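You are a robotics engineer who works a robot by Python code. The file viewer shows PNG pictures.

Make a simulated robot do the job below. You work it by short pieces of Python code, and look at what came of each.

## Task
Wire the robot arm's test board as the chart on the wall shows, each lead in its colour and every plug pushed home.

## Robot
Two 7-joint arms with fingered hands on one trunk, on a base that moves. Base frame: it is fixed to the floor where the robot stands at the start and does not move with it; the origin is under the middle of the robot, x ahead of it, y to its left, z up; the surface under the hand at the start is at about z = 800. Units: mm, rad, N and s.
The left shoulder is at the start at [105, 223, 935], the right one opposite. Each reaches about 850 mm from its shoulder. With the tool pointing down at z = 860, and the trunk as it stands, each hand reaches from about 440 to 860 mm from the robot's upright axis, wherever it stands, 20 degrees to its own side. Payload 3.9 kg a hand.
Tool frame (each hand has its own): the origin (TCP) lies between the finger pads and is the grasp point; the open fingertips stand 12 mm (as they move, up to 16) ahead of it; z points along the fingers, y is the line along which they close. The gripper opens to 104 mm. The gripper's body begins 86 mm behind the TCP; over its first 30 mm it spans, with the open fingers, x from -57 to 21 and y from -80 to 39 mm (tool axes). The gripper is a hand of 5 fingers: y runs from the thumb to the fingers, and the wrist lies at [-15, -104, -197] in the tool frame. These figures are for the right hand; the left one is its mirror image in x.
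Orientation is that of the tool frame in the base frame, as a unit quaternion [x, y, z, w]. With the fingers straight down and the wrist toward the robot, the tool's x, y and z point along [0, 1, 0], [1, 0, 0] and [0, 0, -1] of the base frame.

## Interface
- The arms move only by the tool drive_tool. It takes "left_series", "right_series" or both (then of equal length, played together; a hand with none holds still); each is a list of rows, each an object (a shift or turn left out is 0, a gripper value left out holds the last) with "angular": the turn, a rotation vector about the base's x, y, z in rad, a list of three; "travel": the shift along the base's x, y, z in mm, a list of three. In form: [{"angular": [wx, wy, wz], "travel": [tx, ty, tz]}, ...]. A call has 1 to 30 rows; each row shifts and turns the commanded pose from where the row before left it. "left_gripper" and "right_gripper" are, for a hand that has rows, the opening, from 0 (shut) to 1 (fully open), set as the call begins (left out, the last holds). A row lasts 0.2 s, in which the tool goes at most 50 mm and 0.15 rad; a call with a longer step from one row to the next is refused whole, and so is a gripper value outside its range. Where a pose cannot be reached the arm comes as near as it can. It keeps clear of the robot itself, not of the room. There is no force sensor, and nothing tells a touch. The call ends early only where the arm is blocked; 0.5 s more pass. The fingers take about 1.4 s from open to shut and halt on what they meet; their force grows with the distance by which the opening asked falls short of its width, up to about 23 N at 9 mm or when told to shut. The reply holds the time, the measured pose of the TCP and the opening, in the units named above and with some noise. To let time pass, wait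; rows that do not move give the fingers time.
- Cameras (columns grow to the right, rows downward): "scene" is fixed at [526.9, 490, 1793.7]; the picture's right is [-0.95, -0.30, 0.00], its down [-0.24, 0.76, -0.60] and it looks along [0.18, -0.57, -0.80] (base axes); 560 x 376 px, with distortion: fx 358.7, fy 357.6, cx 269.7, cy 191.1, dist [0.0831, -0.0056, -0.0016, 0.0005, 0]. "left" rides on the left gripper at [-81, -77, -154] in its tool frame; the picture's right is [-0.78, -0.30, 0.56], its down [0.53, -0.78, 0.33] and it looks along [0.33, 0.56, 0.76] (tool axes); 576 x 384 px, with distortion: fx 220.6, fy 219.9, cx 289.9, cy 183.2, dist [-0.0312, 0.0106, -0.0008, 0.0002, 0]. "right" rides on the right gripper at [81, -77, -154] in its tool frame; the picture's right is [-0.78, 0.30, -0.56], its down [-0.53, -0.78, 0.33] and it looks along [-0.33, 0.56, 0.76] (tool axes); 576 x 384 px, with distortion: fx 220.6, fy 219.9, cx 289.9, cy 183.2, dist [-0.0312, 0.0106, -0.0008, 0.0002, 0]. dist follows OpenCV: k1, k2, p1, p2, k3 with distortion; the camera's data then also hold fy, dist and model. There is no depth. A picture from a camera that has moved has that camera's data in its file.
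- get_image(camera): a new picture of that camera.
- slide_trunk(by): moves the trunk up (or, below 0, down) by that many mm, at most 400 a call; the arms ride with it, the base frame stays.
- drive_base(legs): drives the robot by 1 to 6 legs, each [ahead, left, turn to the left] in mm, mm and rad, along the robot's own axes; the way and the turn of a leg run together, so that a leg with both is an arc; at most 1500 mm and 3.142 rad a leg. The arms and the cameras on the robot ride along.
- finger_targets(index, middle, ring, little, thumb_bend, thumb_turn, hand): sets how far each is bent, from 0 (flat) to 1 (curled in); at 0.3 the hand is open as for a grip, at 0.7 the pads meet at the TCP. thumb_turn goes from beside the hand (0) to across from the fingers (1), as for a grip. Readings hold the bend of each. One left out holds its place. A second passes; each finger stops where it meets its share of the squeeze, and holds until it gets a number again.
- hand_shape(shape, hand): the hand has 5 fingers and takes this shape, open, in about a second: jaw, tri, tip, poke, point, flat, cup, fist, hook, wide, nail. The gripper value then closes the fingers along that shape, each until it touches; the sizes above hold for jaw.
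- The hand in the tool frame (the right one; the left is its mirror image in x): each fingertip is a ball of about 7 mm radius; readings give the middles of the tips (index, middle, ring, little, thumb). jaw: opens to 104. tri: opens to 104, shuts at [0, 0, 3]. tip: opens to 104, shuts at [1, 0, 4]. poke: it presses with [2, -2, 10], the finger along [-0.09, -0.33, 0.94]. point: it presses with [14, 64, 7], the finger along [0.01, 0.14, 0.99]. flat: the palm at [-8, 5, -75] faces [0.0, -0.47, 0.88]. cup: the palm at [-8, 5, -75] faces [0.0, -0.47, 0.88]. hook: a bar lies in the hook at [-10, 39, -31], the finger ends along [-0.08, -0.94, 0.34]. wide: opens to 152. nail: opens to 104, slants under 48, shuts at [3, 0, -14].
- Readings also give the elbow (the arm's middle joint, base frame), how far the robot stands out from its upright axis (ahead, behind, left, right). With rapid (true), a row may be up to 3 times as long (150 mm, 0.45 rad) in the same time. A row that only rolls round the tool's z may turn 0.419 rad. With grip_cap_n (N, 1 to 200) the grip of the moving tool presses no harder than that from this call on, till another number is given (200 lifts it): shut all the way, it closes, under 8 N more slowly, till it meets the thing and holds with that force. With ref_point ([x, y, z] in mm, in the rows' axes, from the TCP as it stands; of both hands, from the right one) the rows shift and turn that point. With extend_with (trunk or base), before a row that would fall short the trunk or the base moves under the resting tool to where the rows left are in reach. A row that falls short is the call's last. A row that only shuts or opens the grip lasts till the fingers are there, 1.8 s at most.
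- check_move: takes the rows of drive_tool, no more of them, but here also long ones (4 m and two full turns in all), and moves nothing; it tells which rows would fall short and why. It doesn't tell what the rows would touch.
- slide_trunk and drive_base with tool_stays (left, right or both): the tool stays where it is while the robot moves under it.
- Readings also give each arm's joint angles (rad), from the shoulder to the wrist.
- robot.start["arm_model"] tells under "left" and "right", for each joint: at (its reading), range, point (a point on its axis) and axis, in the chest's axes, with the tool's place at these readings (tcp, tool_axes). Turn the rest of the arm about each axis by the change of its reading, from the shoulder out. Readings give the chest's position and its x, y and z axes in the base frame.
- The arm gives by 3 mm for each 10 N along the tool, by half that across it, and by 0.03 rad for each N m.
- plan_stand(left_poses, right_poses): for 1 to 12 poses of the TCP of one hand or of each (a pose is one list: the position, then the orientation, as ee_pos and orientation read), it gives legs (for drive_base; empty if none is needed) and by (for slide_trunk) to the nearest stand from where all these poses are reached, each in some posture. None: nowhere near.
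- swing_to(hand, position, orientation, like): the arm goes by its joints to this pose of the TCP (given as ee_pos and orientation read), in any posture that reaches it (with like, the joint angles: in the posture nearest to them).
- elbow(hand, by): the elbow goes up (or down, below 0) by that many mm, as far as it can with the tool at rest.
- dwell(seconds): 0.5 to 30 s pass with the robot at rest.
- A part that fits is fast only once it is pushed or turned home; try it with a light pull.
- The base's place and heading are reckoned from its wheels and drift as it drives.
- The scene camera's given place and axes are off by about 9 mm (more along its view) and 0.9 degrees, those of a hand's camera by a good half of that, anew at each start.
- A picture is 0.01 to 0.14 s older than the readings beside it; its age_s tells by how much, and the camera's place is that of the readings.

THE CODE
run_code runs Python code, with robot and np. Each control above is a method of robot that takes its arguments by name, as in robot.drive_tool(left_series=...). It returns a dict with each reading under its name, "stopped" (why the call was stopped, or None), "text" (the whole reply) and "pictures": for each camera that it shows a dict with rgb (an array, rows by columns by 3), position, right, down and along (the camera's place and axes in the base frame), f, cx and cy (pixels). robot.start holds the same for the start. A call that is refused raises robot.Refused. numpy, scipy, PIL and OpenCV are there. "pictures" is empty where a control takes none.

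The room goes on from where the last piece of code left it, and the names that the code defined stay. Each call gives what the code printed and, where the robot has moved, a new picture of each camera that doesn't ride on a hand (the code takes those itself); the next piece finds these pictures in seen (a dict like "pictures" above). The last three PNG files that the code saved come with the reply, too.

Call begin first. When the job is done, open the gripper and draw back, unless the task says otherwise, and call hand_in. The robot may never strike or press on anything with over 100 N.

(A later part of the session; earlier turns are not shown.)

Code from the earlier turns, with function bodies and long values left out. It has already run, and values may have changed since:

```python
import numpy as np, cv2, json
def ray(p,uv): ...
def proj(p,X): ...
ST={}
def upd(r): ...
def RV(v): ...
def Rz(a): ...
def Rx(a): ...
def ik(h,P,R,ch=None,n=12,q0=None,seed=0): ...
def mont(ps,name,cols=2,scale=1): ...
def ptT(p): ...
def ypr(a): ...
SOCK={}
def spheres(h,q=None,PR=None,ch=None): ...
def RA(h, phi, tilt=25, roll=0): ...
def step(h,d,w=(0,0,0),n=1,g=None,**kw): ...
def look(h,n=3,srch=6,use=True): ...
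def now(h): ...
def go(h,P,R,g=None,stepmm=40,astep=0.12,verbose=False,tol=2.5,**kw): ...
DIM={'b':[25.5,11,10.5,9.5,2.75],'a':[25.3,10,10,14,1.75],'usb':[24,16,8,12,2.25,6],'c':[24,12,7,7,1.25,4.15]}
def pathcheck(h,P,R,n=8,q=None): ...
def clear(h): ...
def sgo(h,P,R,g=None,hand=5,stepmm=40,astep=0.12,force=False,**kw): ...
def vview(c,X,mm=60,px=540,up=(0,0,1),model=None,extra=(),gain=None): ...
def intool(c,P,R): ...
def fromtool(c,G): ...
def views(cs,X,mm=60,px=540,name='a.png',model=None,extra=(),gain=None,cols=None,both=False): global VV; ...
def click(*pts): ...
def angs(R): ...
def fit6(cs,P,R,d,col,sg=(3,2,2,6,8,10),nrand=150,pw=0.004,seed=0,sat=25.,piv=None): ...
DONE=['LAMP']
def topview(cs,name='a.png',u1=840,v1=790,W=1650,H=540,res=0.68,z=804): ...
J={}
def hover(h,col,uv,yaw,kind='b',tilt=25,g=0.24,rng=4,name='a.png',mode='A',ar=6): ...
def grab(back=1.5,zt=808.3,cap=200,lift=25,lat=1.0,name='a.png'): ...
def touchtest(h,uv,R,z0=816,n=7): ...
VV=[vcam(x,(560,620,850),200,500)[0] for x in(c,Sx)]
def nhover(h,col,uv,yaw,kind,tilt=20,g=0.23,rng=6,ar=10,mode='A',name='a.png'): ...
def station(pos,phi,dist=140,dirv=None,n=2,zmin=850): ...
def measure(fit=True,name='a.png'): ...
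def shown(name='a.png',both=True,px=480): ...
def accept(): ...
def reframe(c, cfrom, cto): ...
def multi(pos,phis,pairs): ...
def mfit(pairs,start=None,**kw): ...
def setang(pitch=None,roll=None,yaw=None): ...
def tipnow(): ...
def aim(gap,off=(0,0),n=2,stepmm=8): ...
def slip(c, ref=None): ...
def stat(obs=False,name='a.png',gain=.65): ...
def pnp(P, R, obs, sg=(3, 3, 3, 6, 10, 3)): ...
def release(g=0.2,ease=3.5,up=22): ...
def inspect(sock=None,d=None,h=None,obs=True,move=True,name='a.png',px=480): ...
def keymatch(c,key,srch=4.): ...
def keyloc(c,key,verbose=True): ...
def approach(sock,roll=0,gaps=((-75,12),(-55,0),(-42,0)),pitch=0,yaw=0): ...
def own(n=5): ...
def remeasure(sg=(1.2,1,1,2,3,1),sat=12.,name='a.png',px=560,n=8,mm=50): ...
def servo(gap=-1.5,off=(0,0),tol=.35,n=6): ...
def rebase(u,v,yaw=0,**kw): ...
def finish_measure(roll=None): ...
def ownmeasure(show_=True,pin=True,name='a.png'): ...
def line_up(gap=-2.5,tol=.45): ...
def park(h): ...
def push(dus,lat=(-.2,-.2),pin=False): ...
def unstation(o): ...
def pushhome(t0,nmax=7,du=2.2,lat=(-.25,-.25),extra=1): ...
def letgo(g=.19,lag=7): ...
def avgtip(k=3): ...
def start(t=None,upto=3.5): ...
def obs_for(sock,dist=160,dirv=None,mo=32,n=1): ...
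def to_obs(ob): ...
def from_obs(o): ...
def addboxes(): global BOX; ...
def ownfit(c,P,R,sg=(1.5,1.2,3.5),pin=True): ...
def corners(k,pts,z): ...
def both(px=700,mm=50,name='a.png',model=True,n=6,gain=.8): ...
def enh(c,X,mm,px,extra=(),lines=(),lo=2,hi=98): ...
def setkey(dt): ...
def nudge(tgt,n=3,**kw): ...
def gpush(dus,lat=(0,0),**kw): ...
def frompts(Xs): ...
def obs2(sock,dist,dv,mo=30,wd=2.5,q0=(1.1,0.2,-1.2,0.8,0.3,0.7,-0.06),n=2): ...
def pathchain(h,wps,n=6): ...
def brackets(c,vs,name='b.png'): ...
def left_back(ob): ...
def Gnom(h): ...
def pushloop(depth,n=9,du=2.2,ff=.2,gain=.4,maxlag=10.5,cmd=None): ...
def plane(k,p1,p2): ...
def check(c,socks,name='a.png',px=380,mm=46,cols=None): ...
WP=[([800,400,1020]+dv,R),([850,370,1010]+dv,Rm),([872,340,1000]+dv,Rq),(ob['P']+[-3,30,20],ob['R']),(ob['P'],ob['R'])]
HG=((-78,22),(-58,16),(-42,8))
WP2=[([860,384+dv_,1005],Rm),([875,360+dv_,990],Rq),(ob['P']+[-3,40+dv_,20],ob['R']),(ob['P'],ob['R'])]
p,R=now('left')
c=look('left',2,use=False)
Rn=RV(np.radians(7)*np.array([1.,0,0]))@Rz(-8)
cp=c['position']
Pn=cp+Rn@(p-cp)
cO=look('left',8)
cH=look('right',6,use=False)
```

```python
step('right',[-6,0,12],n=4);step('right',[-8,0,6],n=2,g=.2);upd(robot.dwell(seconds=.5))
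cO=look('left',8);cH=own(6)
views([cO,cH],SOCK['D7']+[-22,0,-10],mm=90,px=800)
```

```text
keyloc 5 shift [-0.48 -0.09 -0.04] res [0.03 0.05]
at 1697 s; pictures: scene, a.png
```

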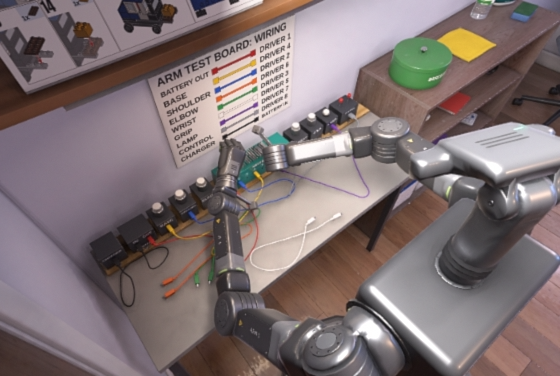

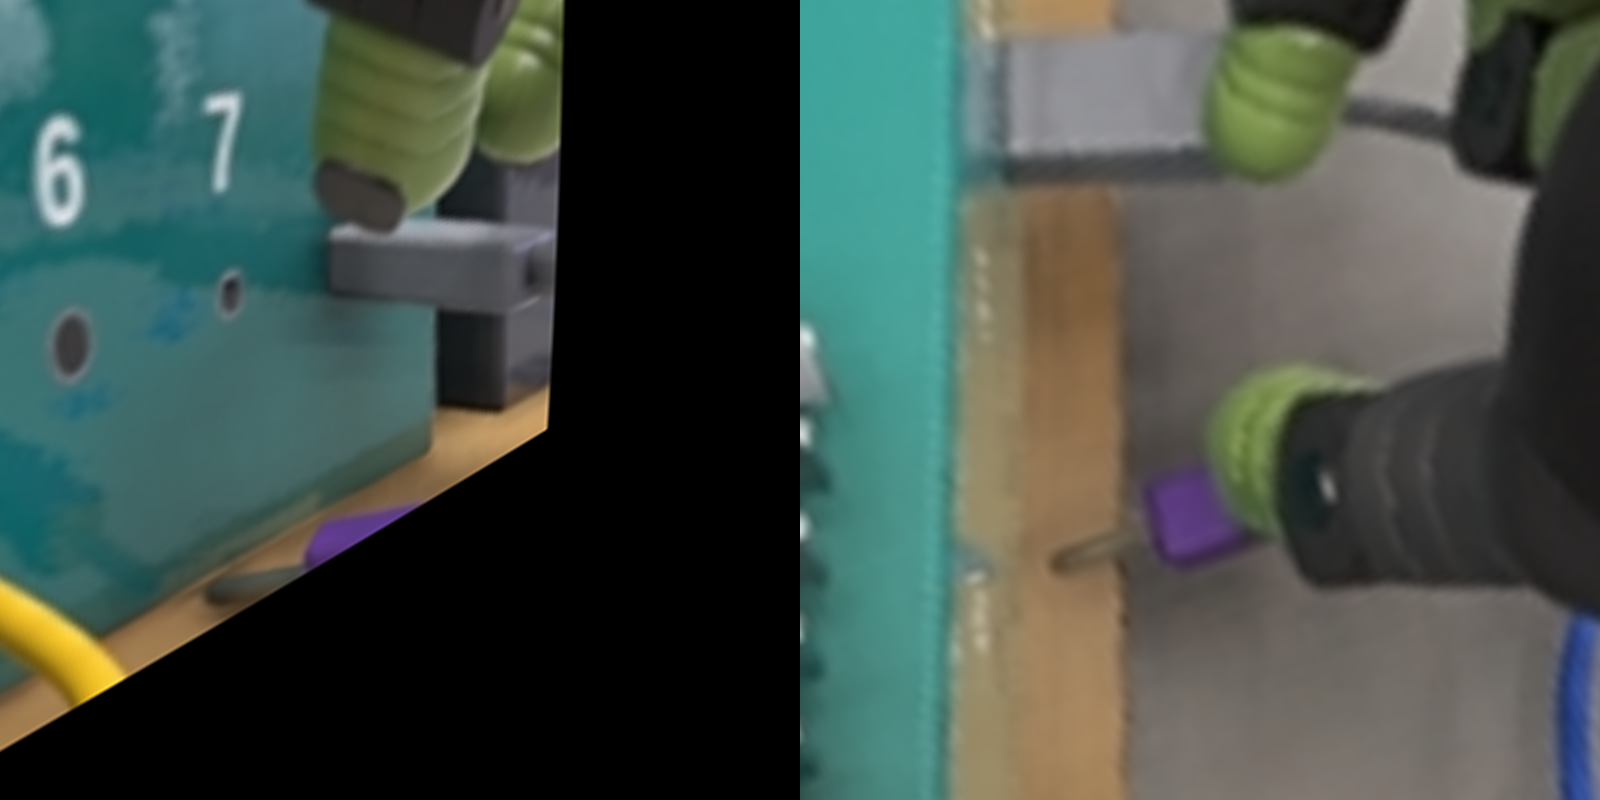

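```python
step('right',[-45,0,25],n=4);c1=look('right',5)
p,R=now('left');sgo('left',p+[-5,60,25],R);cO=look('left',6)
print(c1['nm'],cO['nm'])
views([cO,c1],[775,150,815],mm=130,px=800)
```

```text
left -> [885. 353. 975.] clear [ 37.  61. 100.] q [ 0.82  0.35 -0.76  1.23 -0.28  0.23  0.35]
23 81
at 1700 s; pictures: scene, a.png
```

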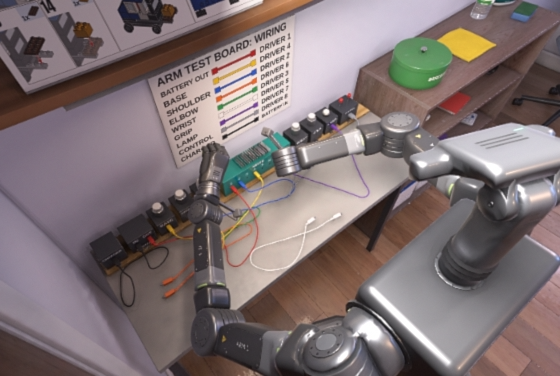

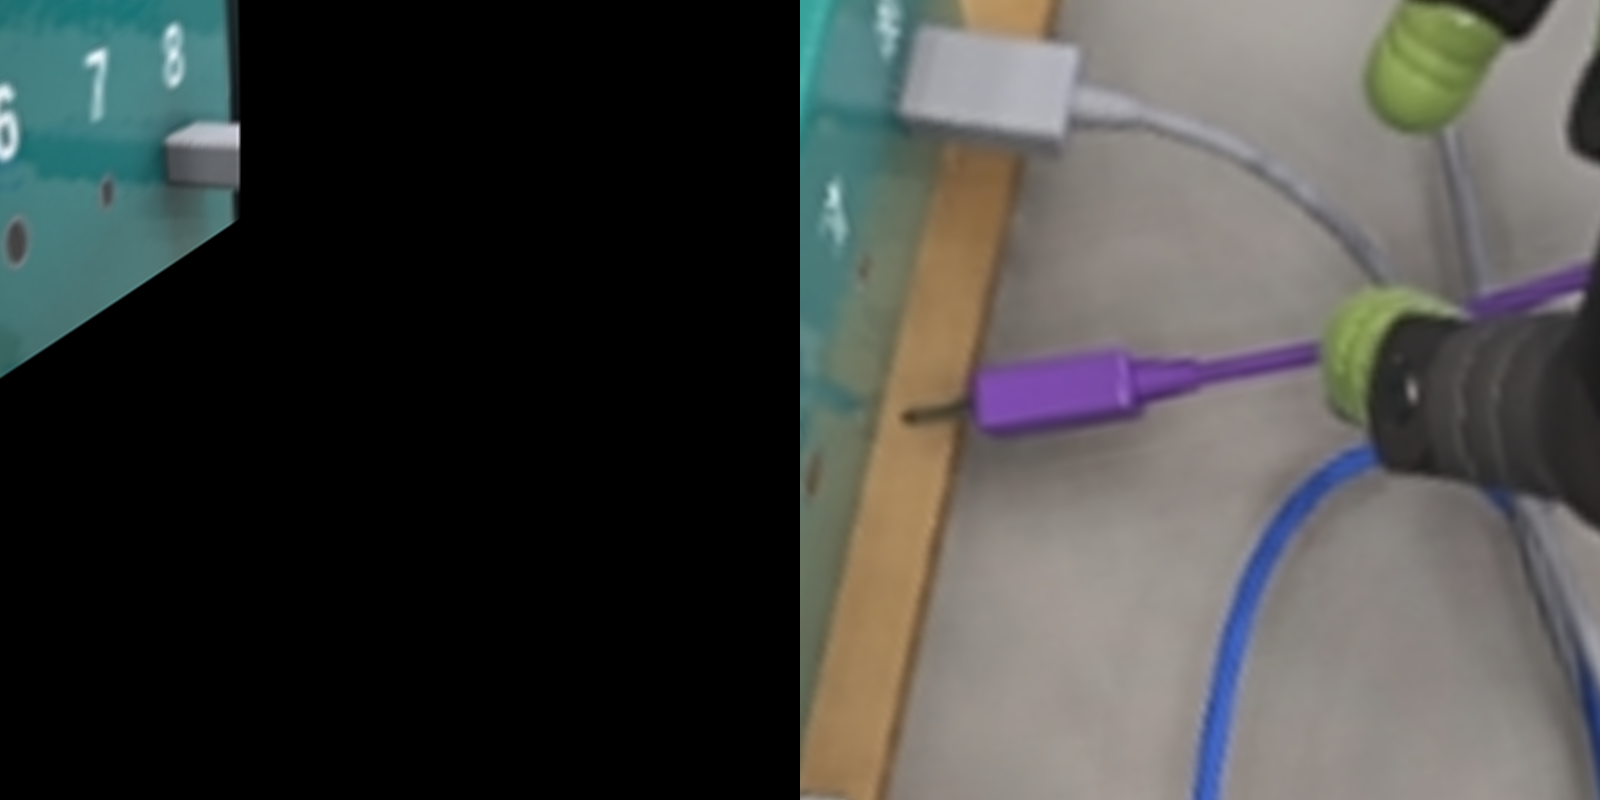

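```python
for P_,R_ in [WP2[1],WP2[0],WP[0]]: sgo('left',P_,R_,astep=.09)
sgo('left',[720,420,960],RA('left',-75,35));print(ptT(ST['left_elbow']))
sgo('right',[700,20,930],RA('right',60,25));c2=look('right',6);cO=look('left',6)
print(c2['nm'],cO['nm'])
views([cO,c2],[745,125,822],mm=200,px=900)
```

```text
left -> [874. 385. 990.] clear [42. 39. 61.] q [ 0.8   0.43 -0.76  1.49 -0.08 -0.28  0.55]
left -> [ 860.  410. 1004.] clear [53. 29. 28.] q [ 0.86  0.44 -0.73  1.64  0.12 -0.76  0.75]
left -> [ 800.  415. 1020.] clear [103.  87. 115.] q [ 0.96  0.25 -0.48  1.67  0.36 -1.63  1.14]
left -> [720. 420. 959.] clear [110.  63.  94.] q [ 0.62  0.38 -0.37  1.99  0.5  -1.47  1.08]
[394.7   648.528 921.6  ]
right -> [700.  20. 931.] clear [120. 261. 298.] q [ 1.48  1.21 -1.63  2.01  0.79 -0.97  1.73]
37 65
at 1711 s; pictures: scene, a.png
```

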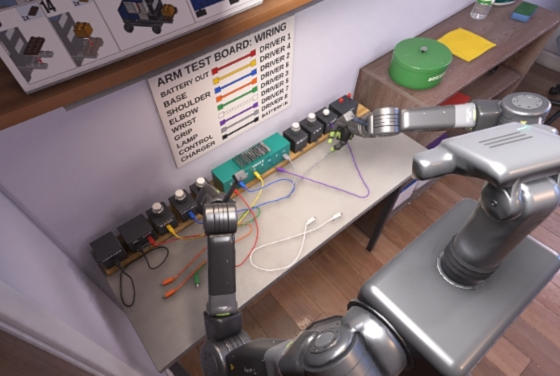

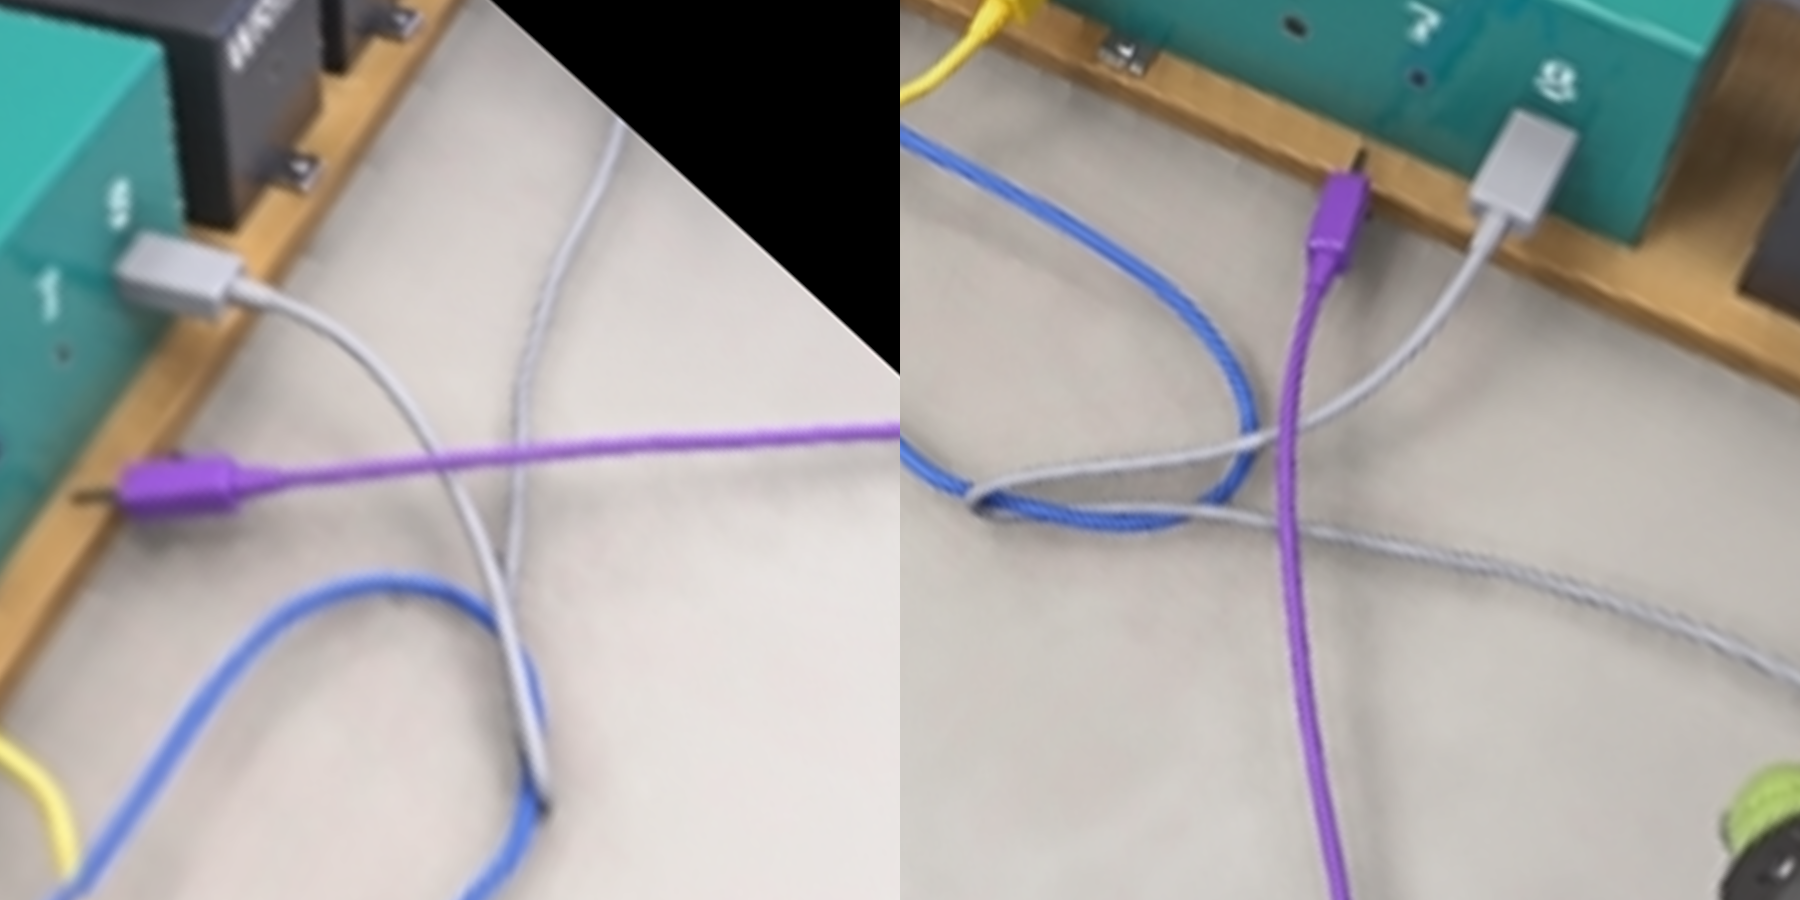

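```python
tipX=click((75,497),(1362,150));reliefX=click((288,479),(1313,295));crossX=click((443,463),(1288,428))
def cordpts(pts0,poly1):
    out=[]
    for p in pts0:
        r=ray(VV[0],np.array(p,float)%views.px);o=VV[0]['position'];best=None
        for t in np.arange(100,420,.25):
            X=o+r*t/np.linalg.norm(r);q=proj(VV[1],X)[0];pl=np.array(poly1,float)%views.px
            dm=min(np.linalg.norm(q-(a+(b-a)*np.clip((q-a)@(b-a)/((b-a)@(b-a)),0,1))) for a,b in zip(pl[:-1],pl[1:]))
            if best is None or dm<best[0]: best=(dm,X)
        print(p,best[1].round(1),round(best[0],1));out.append(best[1])
    return np.array(out)
pp=cordpts([(360,472),(443,463),(560,450),(700,440),(850,432)],[(1313,295),(1297,355),(1288,428),(1288,520),(1296,640),(1315,760),(1340,895)])
gp=cordpts([(350,345),(400,395),(470,520),(510,640)],[(1480,255),(1440,320),(1380,380),(1300,422),(1200,453),(1060,470),(990,487)])
```

```text
click [821.11 160.16 814.42] res [array([-0.6, -0.4]), array([-0.3,  0.6])]
click [773.68 149.08 826.22] res [array([-0.8, -0.5]), array([-0.4,  0.8])]
click [741.19 137.74 830.88] res [array([3.4, 1.9]), array([ 1.7, -3.5])]
(360, 472) [757.9 145.9 830.7] 6.3
(443, 463) [741.8 138.2 831.7] 0.2
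(560, 450) [718.8 128.3 834.1] 9.0
(700, 440) [690.9 118.6 837.5] 42.5
(850, 432) [661.2 110.3 842.3] 104.8
(350, 345) [766.3 128.9 850.2] 52.1
(400, 395) [753.9 131.8 842.1] 31.0
(470, 520) [732.  148.4 827.7] 0.1
(510, 640) [714.3 174.1 824.9] 0.2
at 1711 s; pictures: none, as the robot has not moved
```

```python
d=DIM['a'];R0=ypr([13.2,13.6,0]);P0=tipX-R0@[d[0]/2+d[3],0,0]
Pf,Rf=fit6([cO,c2,c1],P0,R0,d,'purple',sg=(1.5,1.5,1.5,3,3,15));print(Pf,angs(Rf))
views([cO,c2,c1],Pf,mm=60,px=550,model=(Pf,Rf,d,(255,255,0)))
B=np.array([[800.6,826,108,124,841.6,849.6],[790,800.6,113,119,842.5,849],[825.6,905,88,367,814,888],[813,935,-300,780,800,814]])
def bd(S):
    lo=B[:,0::2];hi=B[:,1::2];dd=np.maximum(lo[None]-S[:,None,:3],S[:,None,:3]-hi[None]);return (np.linalg.norm(np.maximum(dd,0),axis=2)-S[:,3:4]).min(0).round(1)
yaw=angs(Rf)[0]
for roll in (0,-8,-15):
    R=Rz(yaw)@Rx(roll)@RA('right',0,16);P=Pf-Rf@[3,0,0]+[0,0,1]-R@[0,-.3,3.3];S=spheres('right',PR=(P,R));S[:2,:3]+=R[:,1]*4
    print(roll,bd(S),{k:np.round(v,2) for k,v in pathcheck('right',P,R).items()})
```

```text
fit6 d [ 1.  -0.1 -0.1 -0.3  1.7 -6.2] scores [0.691 0.691 0.691]
[796.846 154.371 820.371] [12.9 15.3 -6.3]
0 [ 2.9  2.1 20.5 10.1] {'ik': np.float64(0.0), 'hand': np.float64(-13.33), 'arm': np.float64(158.41), 'oth': np.float64(113.11), 'q': array([ 1.33,  0.29, -1.62,  1.21,  0.72, -1.64,  2.43])}
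-8 [ 1.9  5.6 20.6 11.3] {'ik': np.float64(0.0), 'hand': np.float64(-11.56), 'arm': np.float64(145.65), 'oth': np.float64(85.3), 'q': array([ 1.32,  0.22, -1.66,  1.16,  0.63, -1.71,  2.44])}
-15 [ 2.5  6.3 20.7 12.6] {'ik': np.float64(0.04), 'hand': np.float64(-9.6), 'arm': np.float64(136.83), 'oth': np.float64(63.23), 'q': array([ 1.36,  0.15, -1.81,  1.11,  0.66, -1.74,  2.49])}
at 1711 s; pictures: a.png
```

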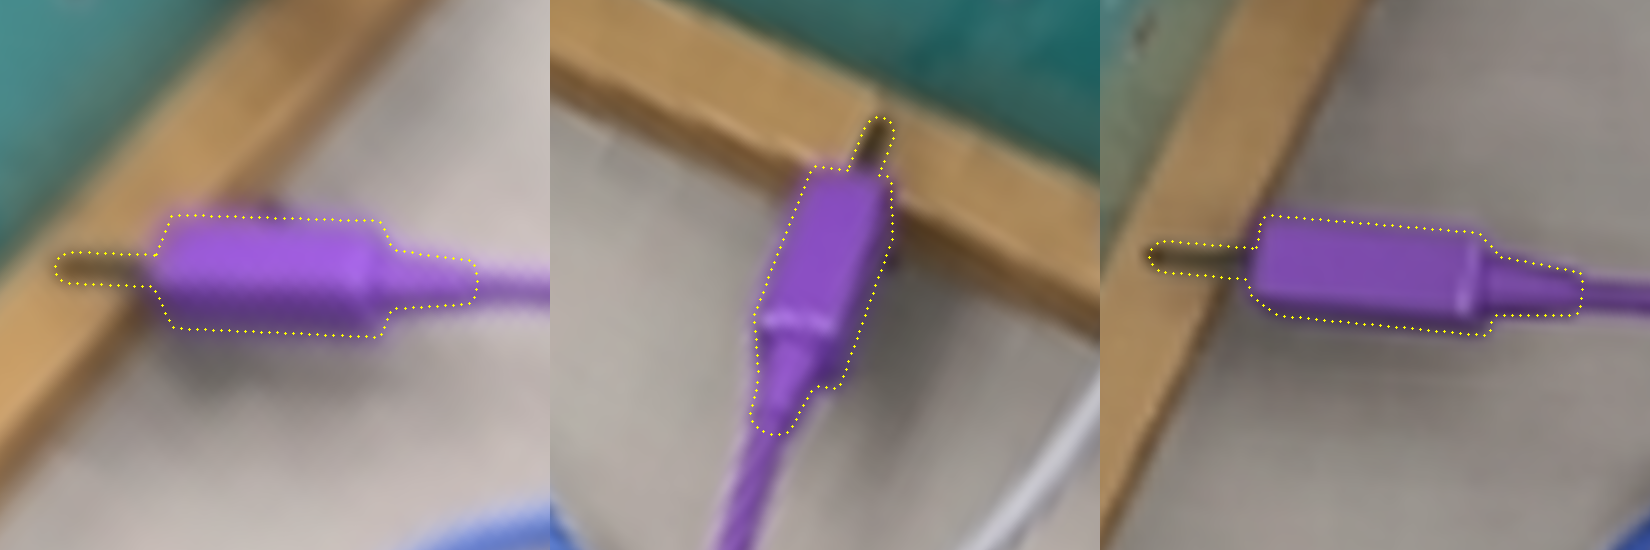

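```python
R=Rz(yaw)@Rx(-8)@RA('right',0,16);P=Pf-Rf@[3,0,0]+[0,0,1]-R@[0,-.3,3.3]
sgo('left',[700,470,985],RA('left',-75,35))
sgo('right',P-R[:,2]*60+[-20,0,0],R,g=.18,hand=0);look('right');go('right',P-R[:,2]*30+[-8,0,0],R,stepmm=12);c=look('right');print(c['nm'])
go('right',P-R[:,2]*14,R,stepmm=6);go('right',P,R,stepmm=4);c=look('right',5,use=False);cO=look('left',5)
print(((c['tips'][[0,4]]@c['Rt'].T+c['Pt']-Pf)@Rf).round(1))
views([cO,c],Pf,mm=80,px=700,model=(Pf,Rf,d,(255,255,0)))
```

```text
left -> [700. 470. 986.] clear [140.  29. 354.] q [ 0.59  0.49 -0.24  2.06  0.66 -1.53  1.03]
right -> [754. 157. 882.] clear [ 35. 206. 145.] q [ 1.4   0.32 -1.63  1.46  0.7  -1.9   2.5 ]
3
[[ -3.9 -15.3   1.9]
 [ -3.9  17.4   1.5]]
at 1719 s; pictures: scene, a.png
```

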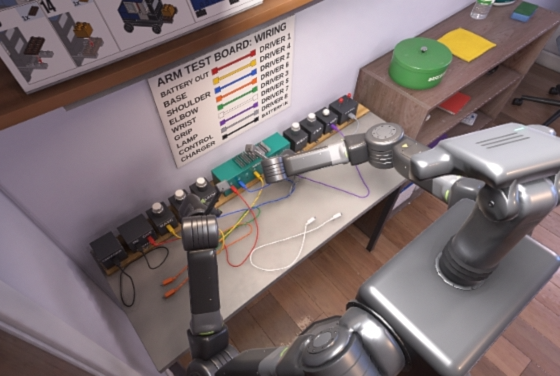

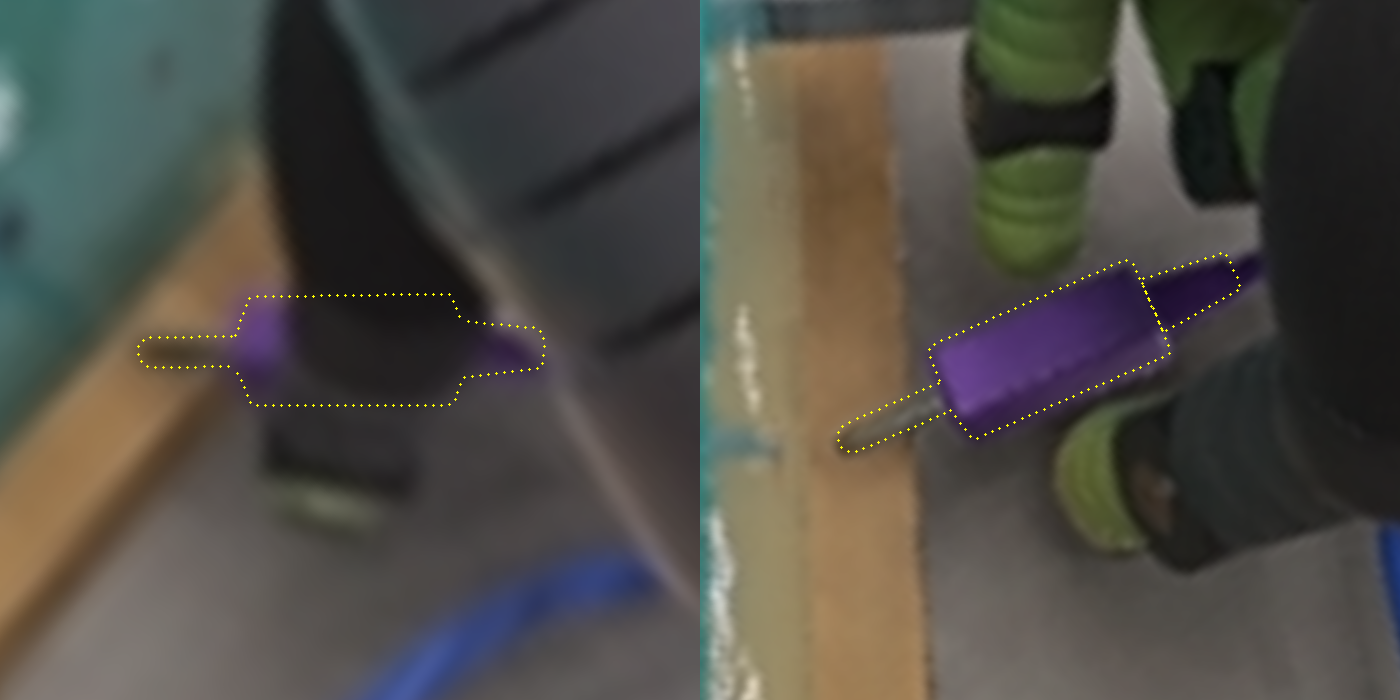

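```python
step('right',[0.5,-.8,-1]);step('right',[0,0,0],g=0,grip_cap_n=200);upd(robot.dwell(seconds=.5));c=look('right',4,use=False)
Pl,Rl=intool(c,Pf,Rf);Pl[1]=c['tips'][[0,4]].mean(0)[1]+.3
J.update(h='right',col='purple',d=d,G=(Pl,Rl))
step('right',[-25,3,30],n=6);c3=look('right',4);print(ST['right_width'],ST['right_fingertips'][0],ST['right_fingertips'][4])
mont([vview(x,x['Pt']+x['Rt']@[0,0,5],70,500,model=(*fromtool(x,J['G']),d)) for x in(c,c3)],'a.png',2)
upd(robot.elbow(hand='left',by=-80));print(ptT(ST['left_elbow']),clear('left'))
```

```text
5.7 [0.8, 8.6, 4.2] [-1.4, -9.0, 1.9]
[387.507 579.466 897.4  ] [140.  78. 135.]
at 1725 s; pictures: scene, a.png
```

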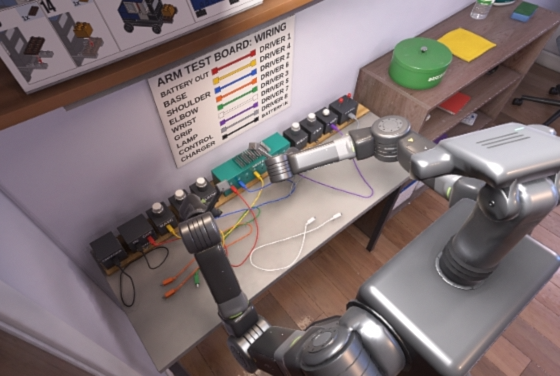

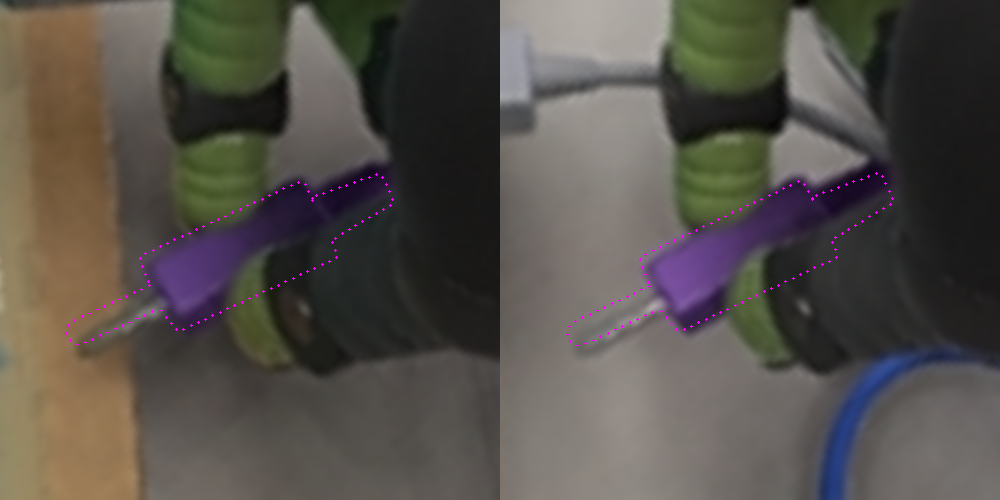

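```python
G=J['G'];R=Rz(20)@G[1].T;step('right',[-20,0,20],n=3);sgo('right',np.array([700,105,890])-R@G[0],R,stepmm=14,astep=.08)
for P_,R_ in WP: sgo('left',P_,R_,astep=.09)
approach('D7',gaps=HG)
aim(-9);remeasure(sg=(2,2,2,5,5,4),mm=64)
```

```text
right -> [695. 102. 894.] clear [ 83. 211. 246.] q [ 1.35  0.72 -1.64  2.02  0.52 -1.78  2.73]
left -> [ 800.  414. 1019.] clear [102.  95. 191.] q [ 0.95  0.22 -0.44  1.66  0.33 -1.64  1.1 ]
left -> [ 850.  384. 1012.] clear [ 63.  52. 110.] q [ 0.85  0.38 -0.71  1.67  0.07 -0.84  0.74]
left -> [871. 353. 999.] clear [ 45.  55. 137.] q [ 0.83  0.37 -0.8   1.49 -0.15 -0.33  0.61]
left -> [887. 323. 971.] clear [ 34.  90. 180.] q [ 0.8   0.26 -0.72  1.18 -0.41  0.23  0.39]
left -> [888. 294. 951.] clear [ 31.  84. 171.] q [ 0.8   0.16 -0.7   1.09 -0.42  0.26  0.33]
right -> [716. 150. 872.] clear [ 60. 186.  96.] q [ 1.28  0.4  -1.57  1.68  0.59 -2.02  2.96]
gap -78 matches 26 bias [ 0.6  1.3 -0.2]
gap -58 matches 20 bias [-0.7 -0.2 -0.3]
gap -42 matches 18 bias [-0.3  0.4 -0.3]
tip [-9.6 -1.3  0.6]
fit6 d [-0.1 -0.1  0.9  2.  -1.1  0.5] scores [0.455 0.455 0.455]
matches 75 16 tip-sock [-9.32 -0.03  1.67] [ 1.6 -0.9  0.9] w 5.4
at 1744 s; pictures: scene, a.png
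```

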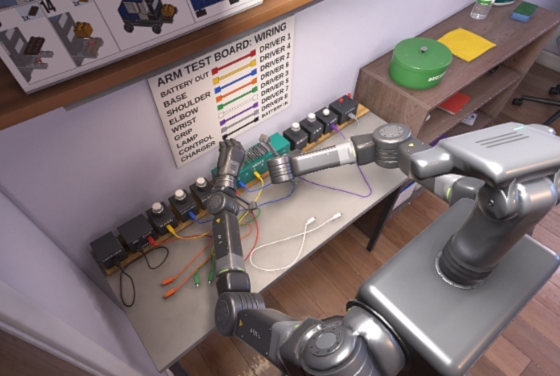

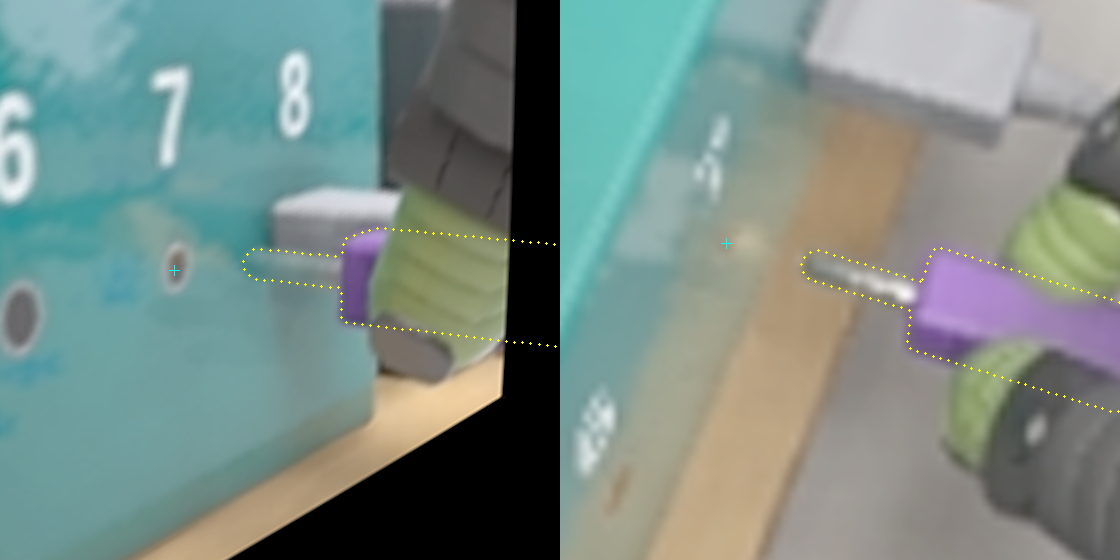

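```python
accept();servo(gap=-1.3,off=(-.15,.2),tol=.3)
t=pushloop(14,n=4,du=2)
```

```text
err [ 8.02 -0.12 -1.47] [ 1.6 -0.9  0.9]
err [ 0.37 -1.3  -1.2 ] [ 2.6 -2.   0.8]
err [ 0.47 -0.11 -0.73] [ 2.3 -2.4  0.9]
err [-0.42  0.23  0.58] [ 2.1 -2.3  0.8]
err [ 0.22  0.4  -0.38] [ 2.  -2.4  0.9]
err [ 0.05 -0.05  0.12] [ 2.1 -2.3  0.9]
depth [0.76 0.27 0.31] [ 2.  -2.5  0.9] tips u [-27.6 -27.8] w 6.1 lag -0.1
depth [ 1.91 -0.11  0.42] [ 2.2 -2.4  0.9] tips u [-26.3 -26.5] w 6.1 lag 0.7
depth [3.64 0.16 0.39] [ 2.  -3.5  0.7] tips u [-24.4 -24.6] w 6.1 lag 1.0
depth [5.53 0.4  0.63] [ 1.3 -3.6  0.7] tips u [-22.5 -22.7] w 6.1 lag 1.1
at 1756 s; pictures: scene, a.png
```

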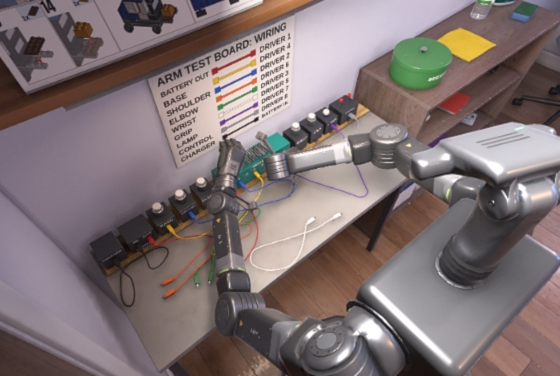

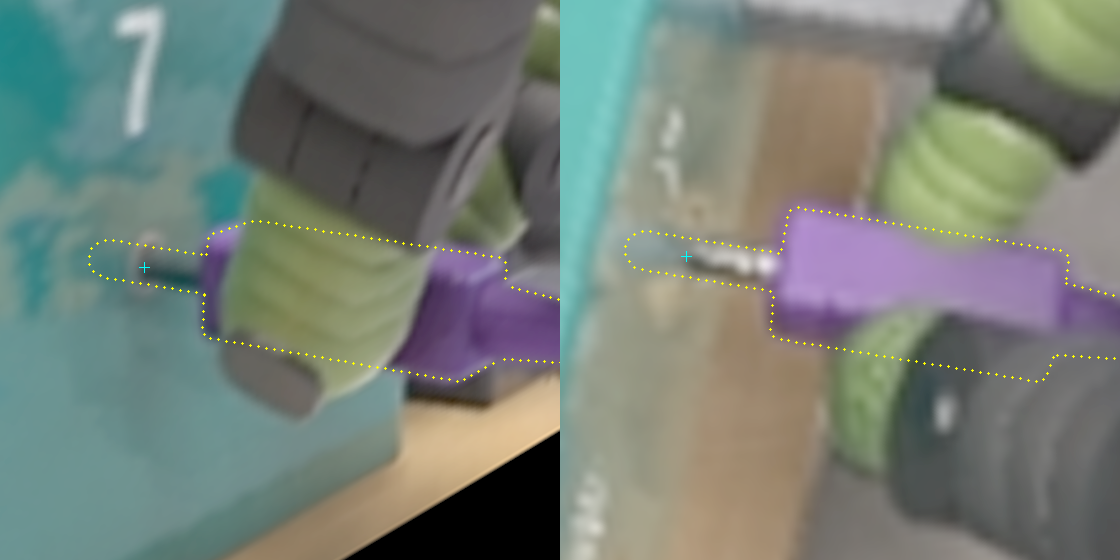

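```python
t=pushloop(14,n=9,du=2.2,cmd=J['cmd'],ff=.1)
```

```text
depth [6.97 0.19 0.58] [ 0.6 -2.8  0.6] tips u [-21.  -21.2] w 6.1 lag 1.9
depth [ 7.99 -0.04  0.61] [ 1.  -1.5  0.6] tips u [-19.4 -19.6] w 6.1 lag 3.1
depth [8.56 0.09 0.62] [ 1.2 -2.2  0.5] tips u [-18.4 -18.5] w 6.1 lag 4.7
depth [12.31  0.6   0.98] [ 1.3 -2.   0.6] tips u [-15.1 -15.9] w 6.0 lag 3.1
depth [13.51  0.3   1.33] [ 0.8 -1.8  0.7] tips u [-13.7 -14.6] w 6.0 lag 4.1
depth [13.69  0.15  1.05] [ 0.8 -1.4  0.7] tips u [-13.5 -14.3] w 6.0 lag 6.2
at 1764 s; pictures: scene, a.png
```

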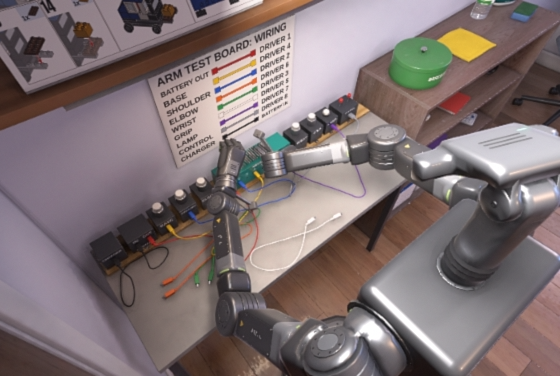

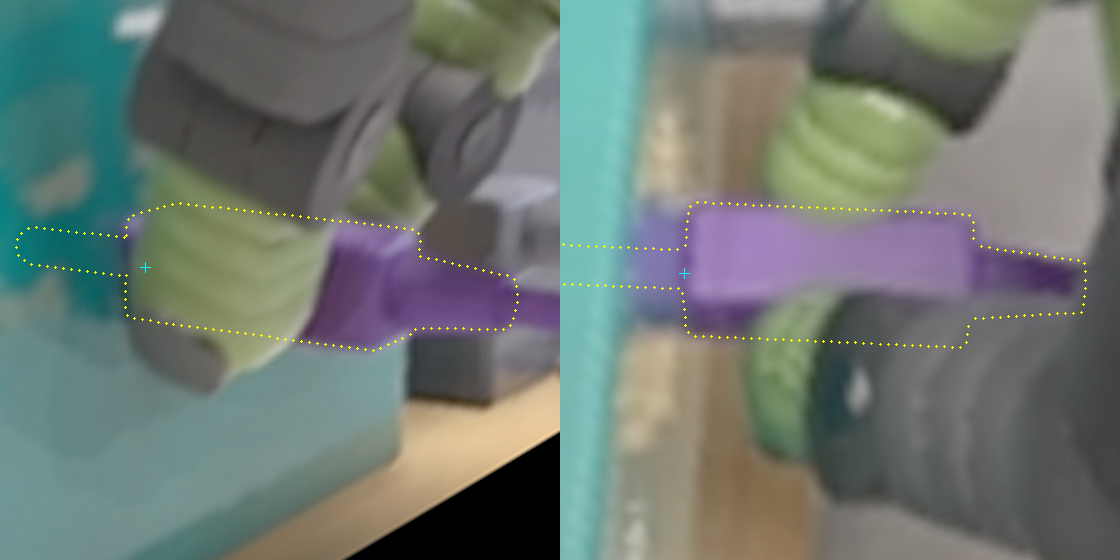

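```python
letgo(g=.15,lag=6);step('right',[-5,0,10],n=2);cs=inspect(obs=True);DONE.append('D7');addboxes()
```

```text
[76, 22]
at 1770 s; pictures: scene, a.png
```

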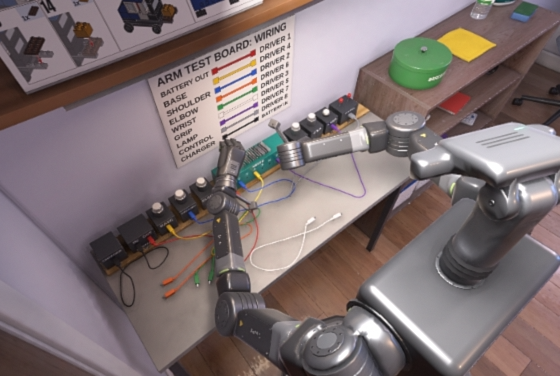

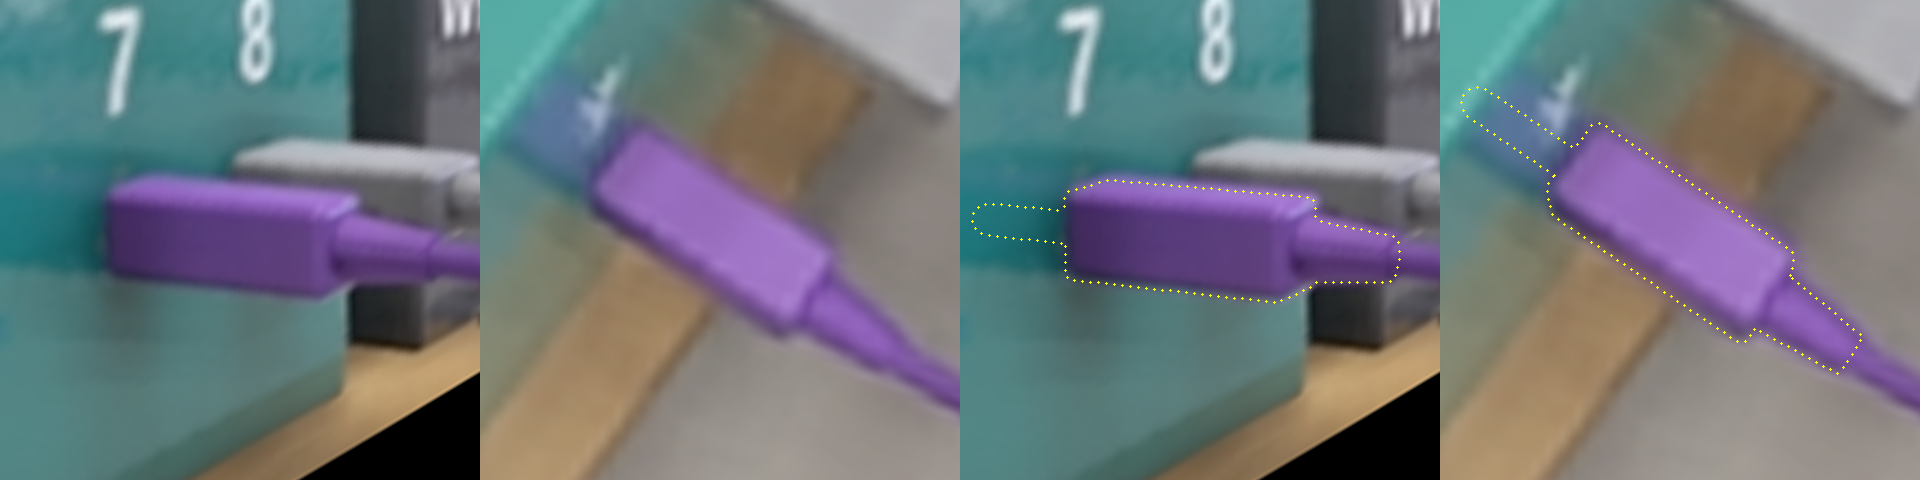

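```python
p,R=now('right');sgo('right',[720,70,950],R);sgo('right',[680,40,975],RA('right',80,28))
for P_,R_ in WP[-2::-1]: sgo('left',P_,R_,astep=.09)
rebase(187,150)
sgo('left',[680,480,970],RA('left',-55,20));sgo('left',[640,660,950],RA('left',-55,15));c1=look('left',6);print(c1['nm'])
cR=look('right',4)
topview([c1],v1=720,u1=820,W=1600,H=950,res=.28);
```

```text
right -> [720.  70. 950.] clear [108. 250. 181.] q [ 1.44  0.63 -1.53  1.84  0.71 -2.02  2.84]
right -> [679.  41. 975.] clear [155. 260. 264.] q [ 1.57  1.31 -1.6   2.01  1.21 -0.78  1.18]
left -> [886. 324. 971.] clear [ 33.  88. 293.] q [ 0.81  0.26 -0.72  1.18 -0.4   0.22  0.39]
left -> [ 872.  354. 1001.] clear [ 43.  54. 274.] q [ 0.84  0.38 -0.8   1.5  -0.15 -0.34  0.61]
left -> [ 852.  384. 1010.] clear [ 61.  47. 261.] q [ 0.86  0.39 -0.73  1.66  0.06 -0.81  0.76]
left -> [ 799.  414. 1019.] clear [102.  91. 301.] q [ 0.96  0.24 -0.47  1.67  0.35 -1.64  1.13]
reloc [82, 48] shift [0.635 5.   ] mrad -0.4 med 0.05
reloc [81, 48] shift [ 0.039 -0.047] mrad 0.2 med 0.05
base [182.358 144.868  -0.043]
clear [110. 121. 300.] [145. 239. 300.]
left -> [679. 481. 968.] clear [139. 110. 469.] q [ 0.51  0.71 -0.07  2.06  0.55 -1.7   1.03]
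left -> [641. 659. 951.] clear [ 83.  60. 521.] q [ 0.21  0.92  0.35  1.82  0.78 -1.48  0.65]
23
at 1792 s; pictures: scene, a.png
```

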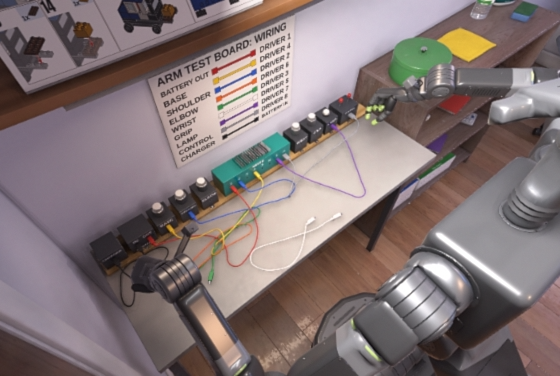

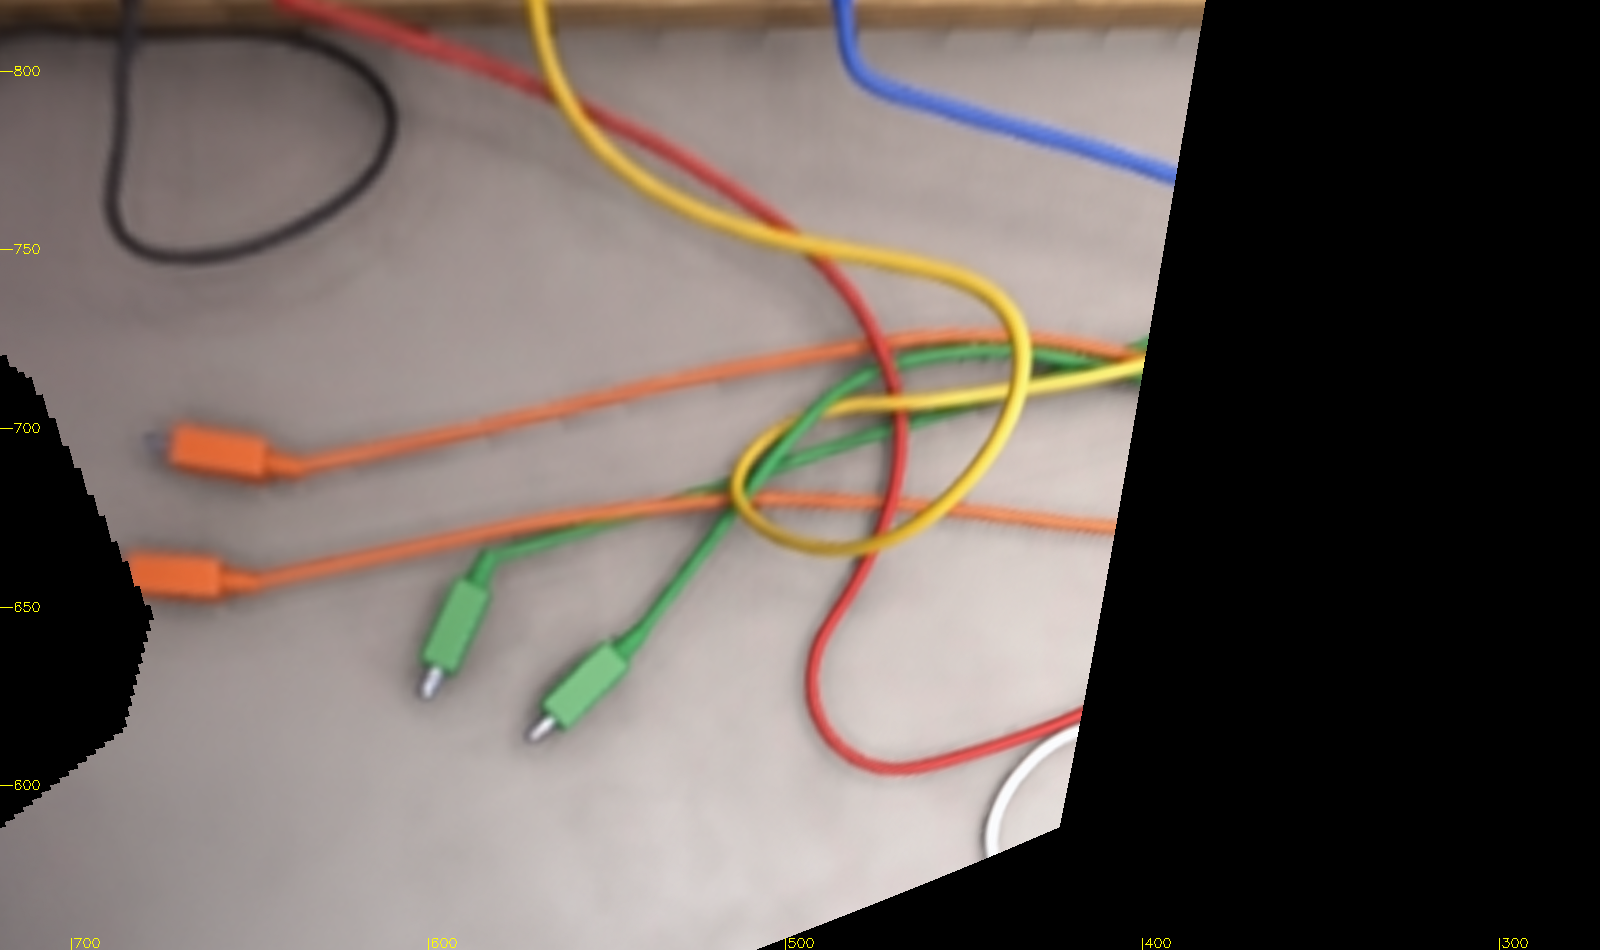

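```python
hover('left','green',(628,555.6),133,tilt=0,mode='B',rng=4,g=.22);print(ptT(ST['left_elbow']))
```

```text
left -> [601. 584. 877.] clear [ 65.  92. 515.] q [ 0.13  0.83  0.02  2.09  0.32 -1.67  0.98]
plug [628.5 557.5] yaw 132.9 score 0.54
matches 15 12 bias [ 0.8 -0.9  0.9] clear [ 27. 109. 511.]
[239.076 601.304 935.4  ]
at 1794 s; pictures: scene, a.png
```

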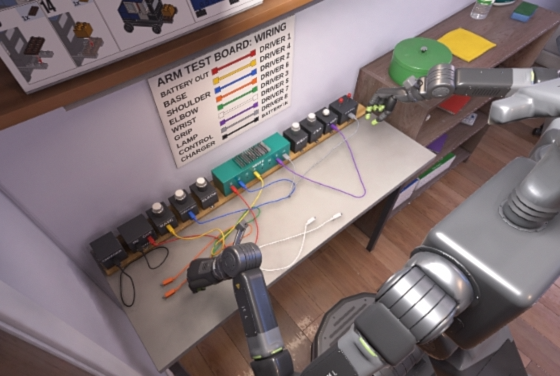

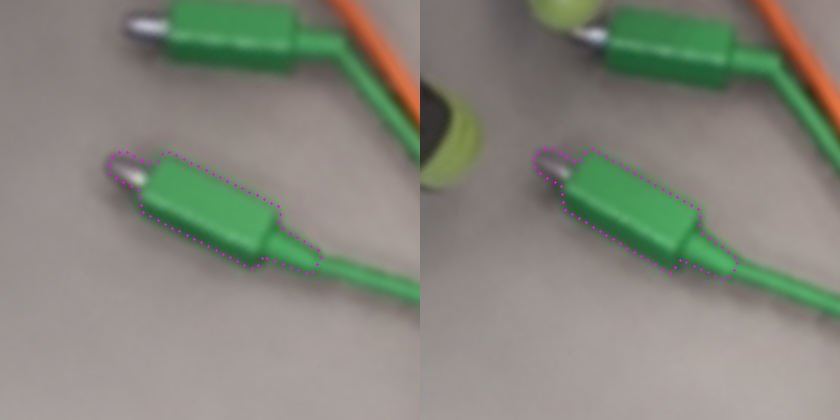

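```python
grab(back=0,zt=808.8)
print({k:v for k,v in ST.items() if 'stand' in k or 'out' in k or 'ahead' in k})
G=J['G']
for bv in (-20,-80):
  for y in (205,215,225,235):
    R=Rz(y)@G[1].T;P=np.array([645,300+145-bv,805.1])-R@G[0];r=ik('left',P,R,n=3,q0=np.array([.4,0,-.2,1.9,-.9,-1.9,1.6]));print(bv,y,[('%.2f'%x[0],x[1].round(1).tolist()) for x in r[:2]])
```

```text
tips [[643.7, 571.5, 810.7], [617.2, 545.7, 810.3]]
width 3.8 [-0.8, 8.9, 3.7] [0.3, -10.1, 2.3]
{"left joints allow a turn about the tool's z of": [4.014, -3.142], 'stands out': [532.0, 377.0, 520.0, 602.0]}
-20 205 [('0.09', [0.6, -0.3, 0.3, 1.4, 1.9, 1.9, -1.7]), ('0.06', [0.6, -0.3, 0.3, 1.4, -1.2, -1.9, 1.4])]
-20 215 [('0.15', [1.5, 0.6, -1.9, 1.4, -1.7, 1.9, -0.2]), ('0.06', [0.7, -0.3, 0.5, 1.4, 1.9, 1.9, -1.6])]
-20 225 [('0.03', [0.8, -0.4, 0.6, 1.3, -1.3, -2.0, 1.7]), ('0.03', [0.8, -0.4, 0.6, 1.3, 1.8, 1.9, -1.4])]
-20 235 [('0.01', [0.9, -0.4, 0.8, 1.2, -1.5, -2.0, 1.9]), ('0.00', [0.9, -0.4, 0.8, 1.2, 1.6, 1.9, -1.3])]
-80 205 [('0.16', [0.7, -0.2, 0.4, 1.4, -1.2, -1.8, 1.4]), ('0.16', [0.7, -0.2, 0.4, 1.4, 2.0, 1.9, -1.8])]
-80 215 [('0.14', [0.8, -0.3, 0.6, 1.3, -1.3, -1.9, 1.5]), ('0.14', [0.8, -0.3, 0.6, 1.3, 1.9, 1.9, -1.7])]
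-80 225 [('0.12', [0.9, -0.3, 0.7, 1.2, -1.4, -1.9, 1.6]), ('0.10', [0.9, -0.3, 0.8, 1.2, 1.7, 1.8, -1.5])]
-80 235 [('0.11', [1.0, -0.3, 0.9, 1.1, -1.5, -1.9, 1.8]), ('0.10', [1.0, -0.3, 0.9, 1.1, 1.6, 1.9, -1.4])]
at 1800 s; pictures: scene, a.png
```

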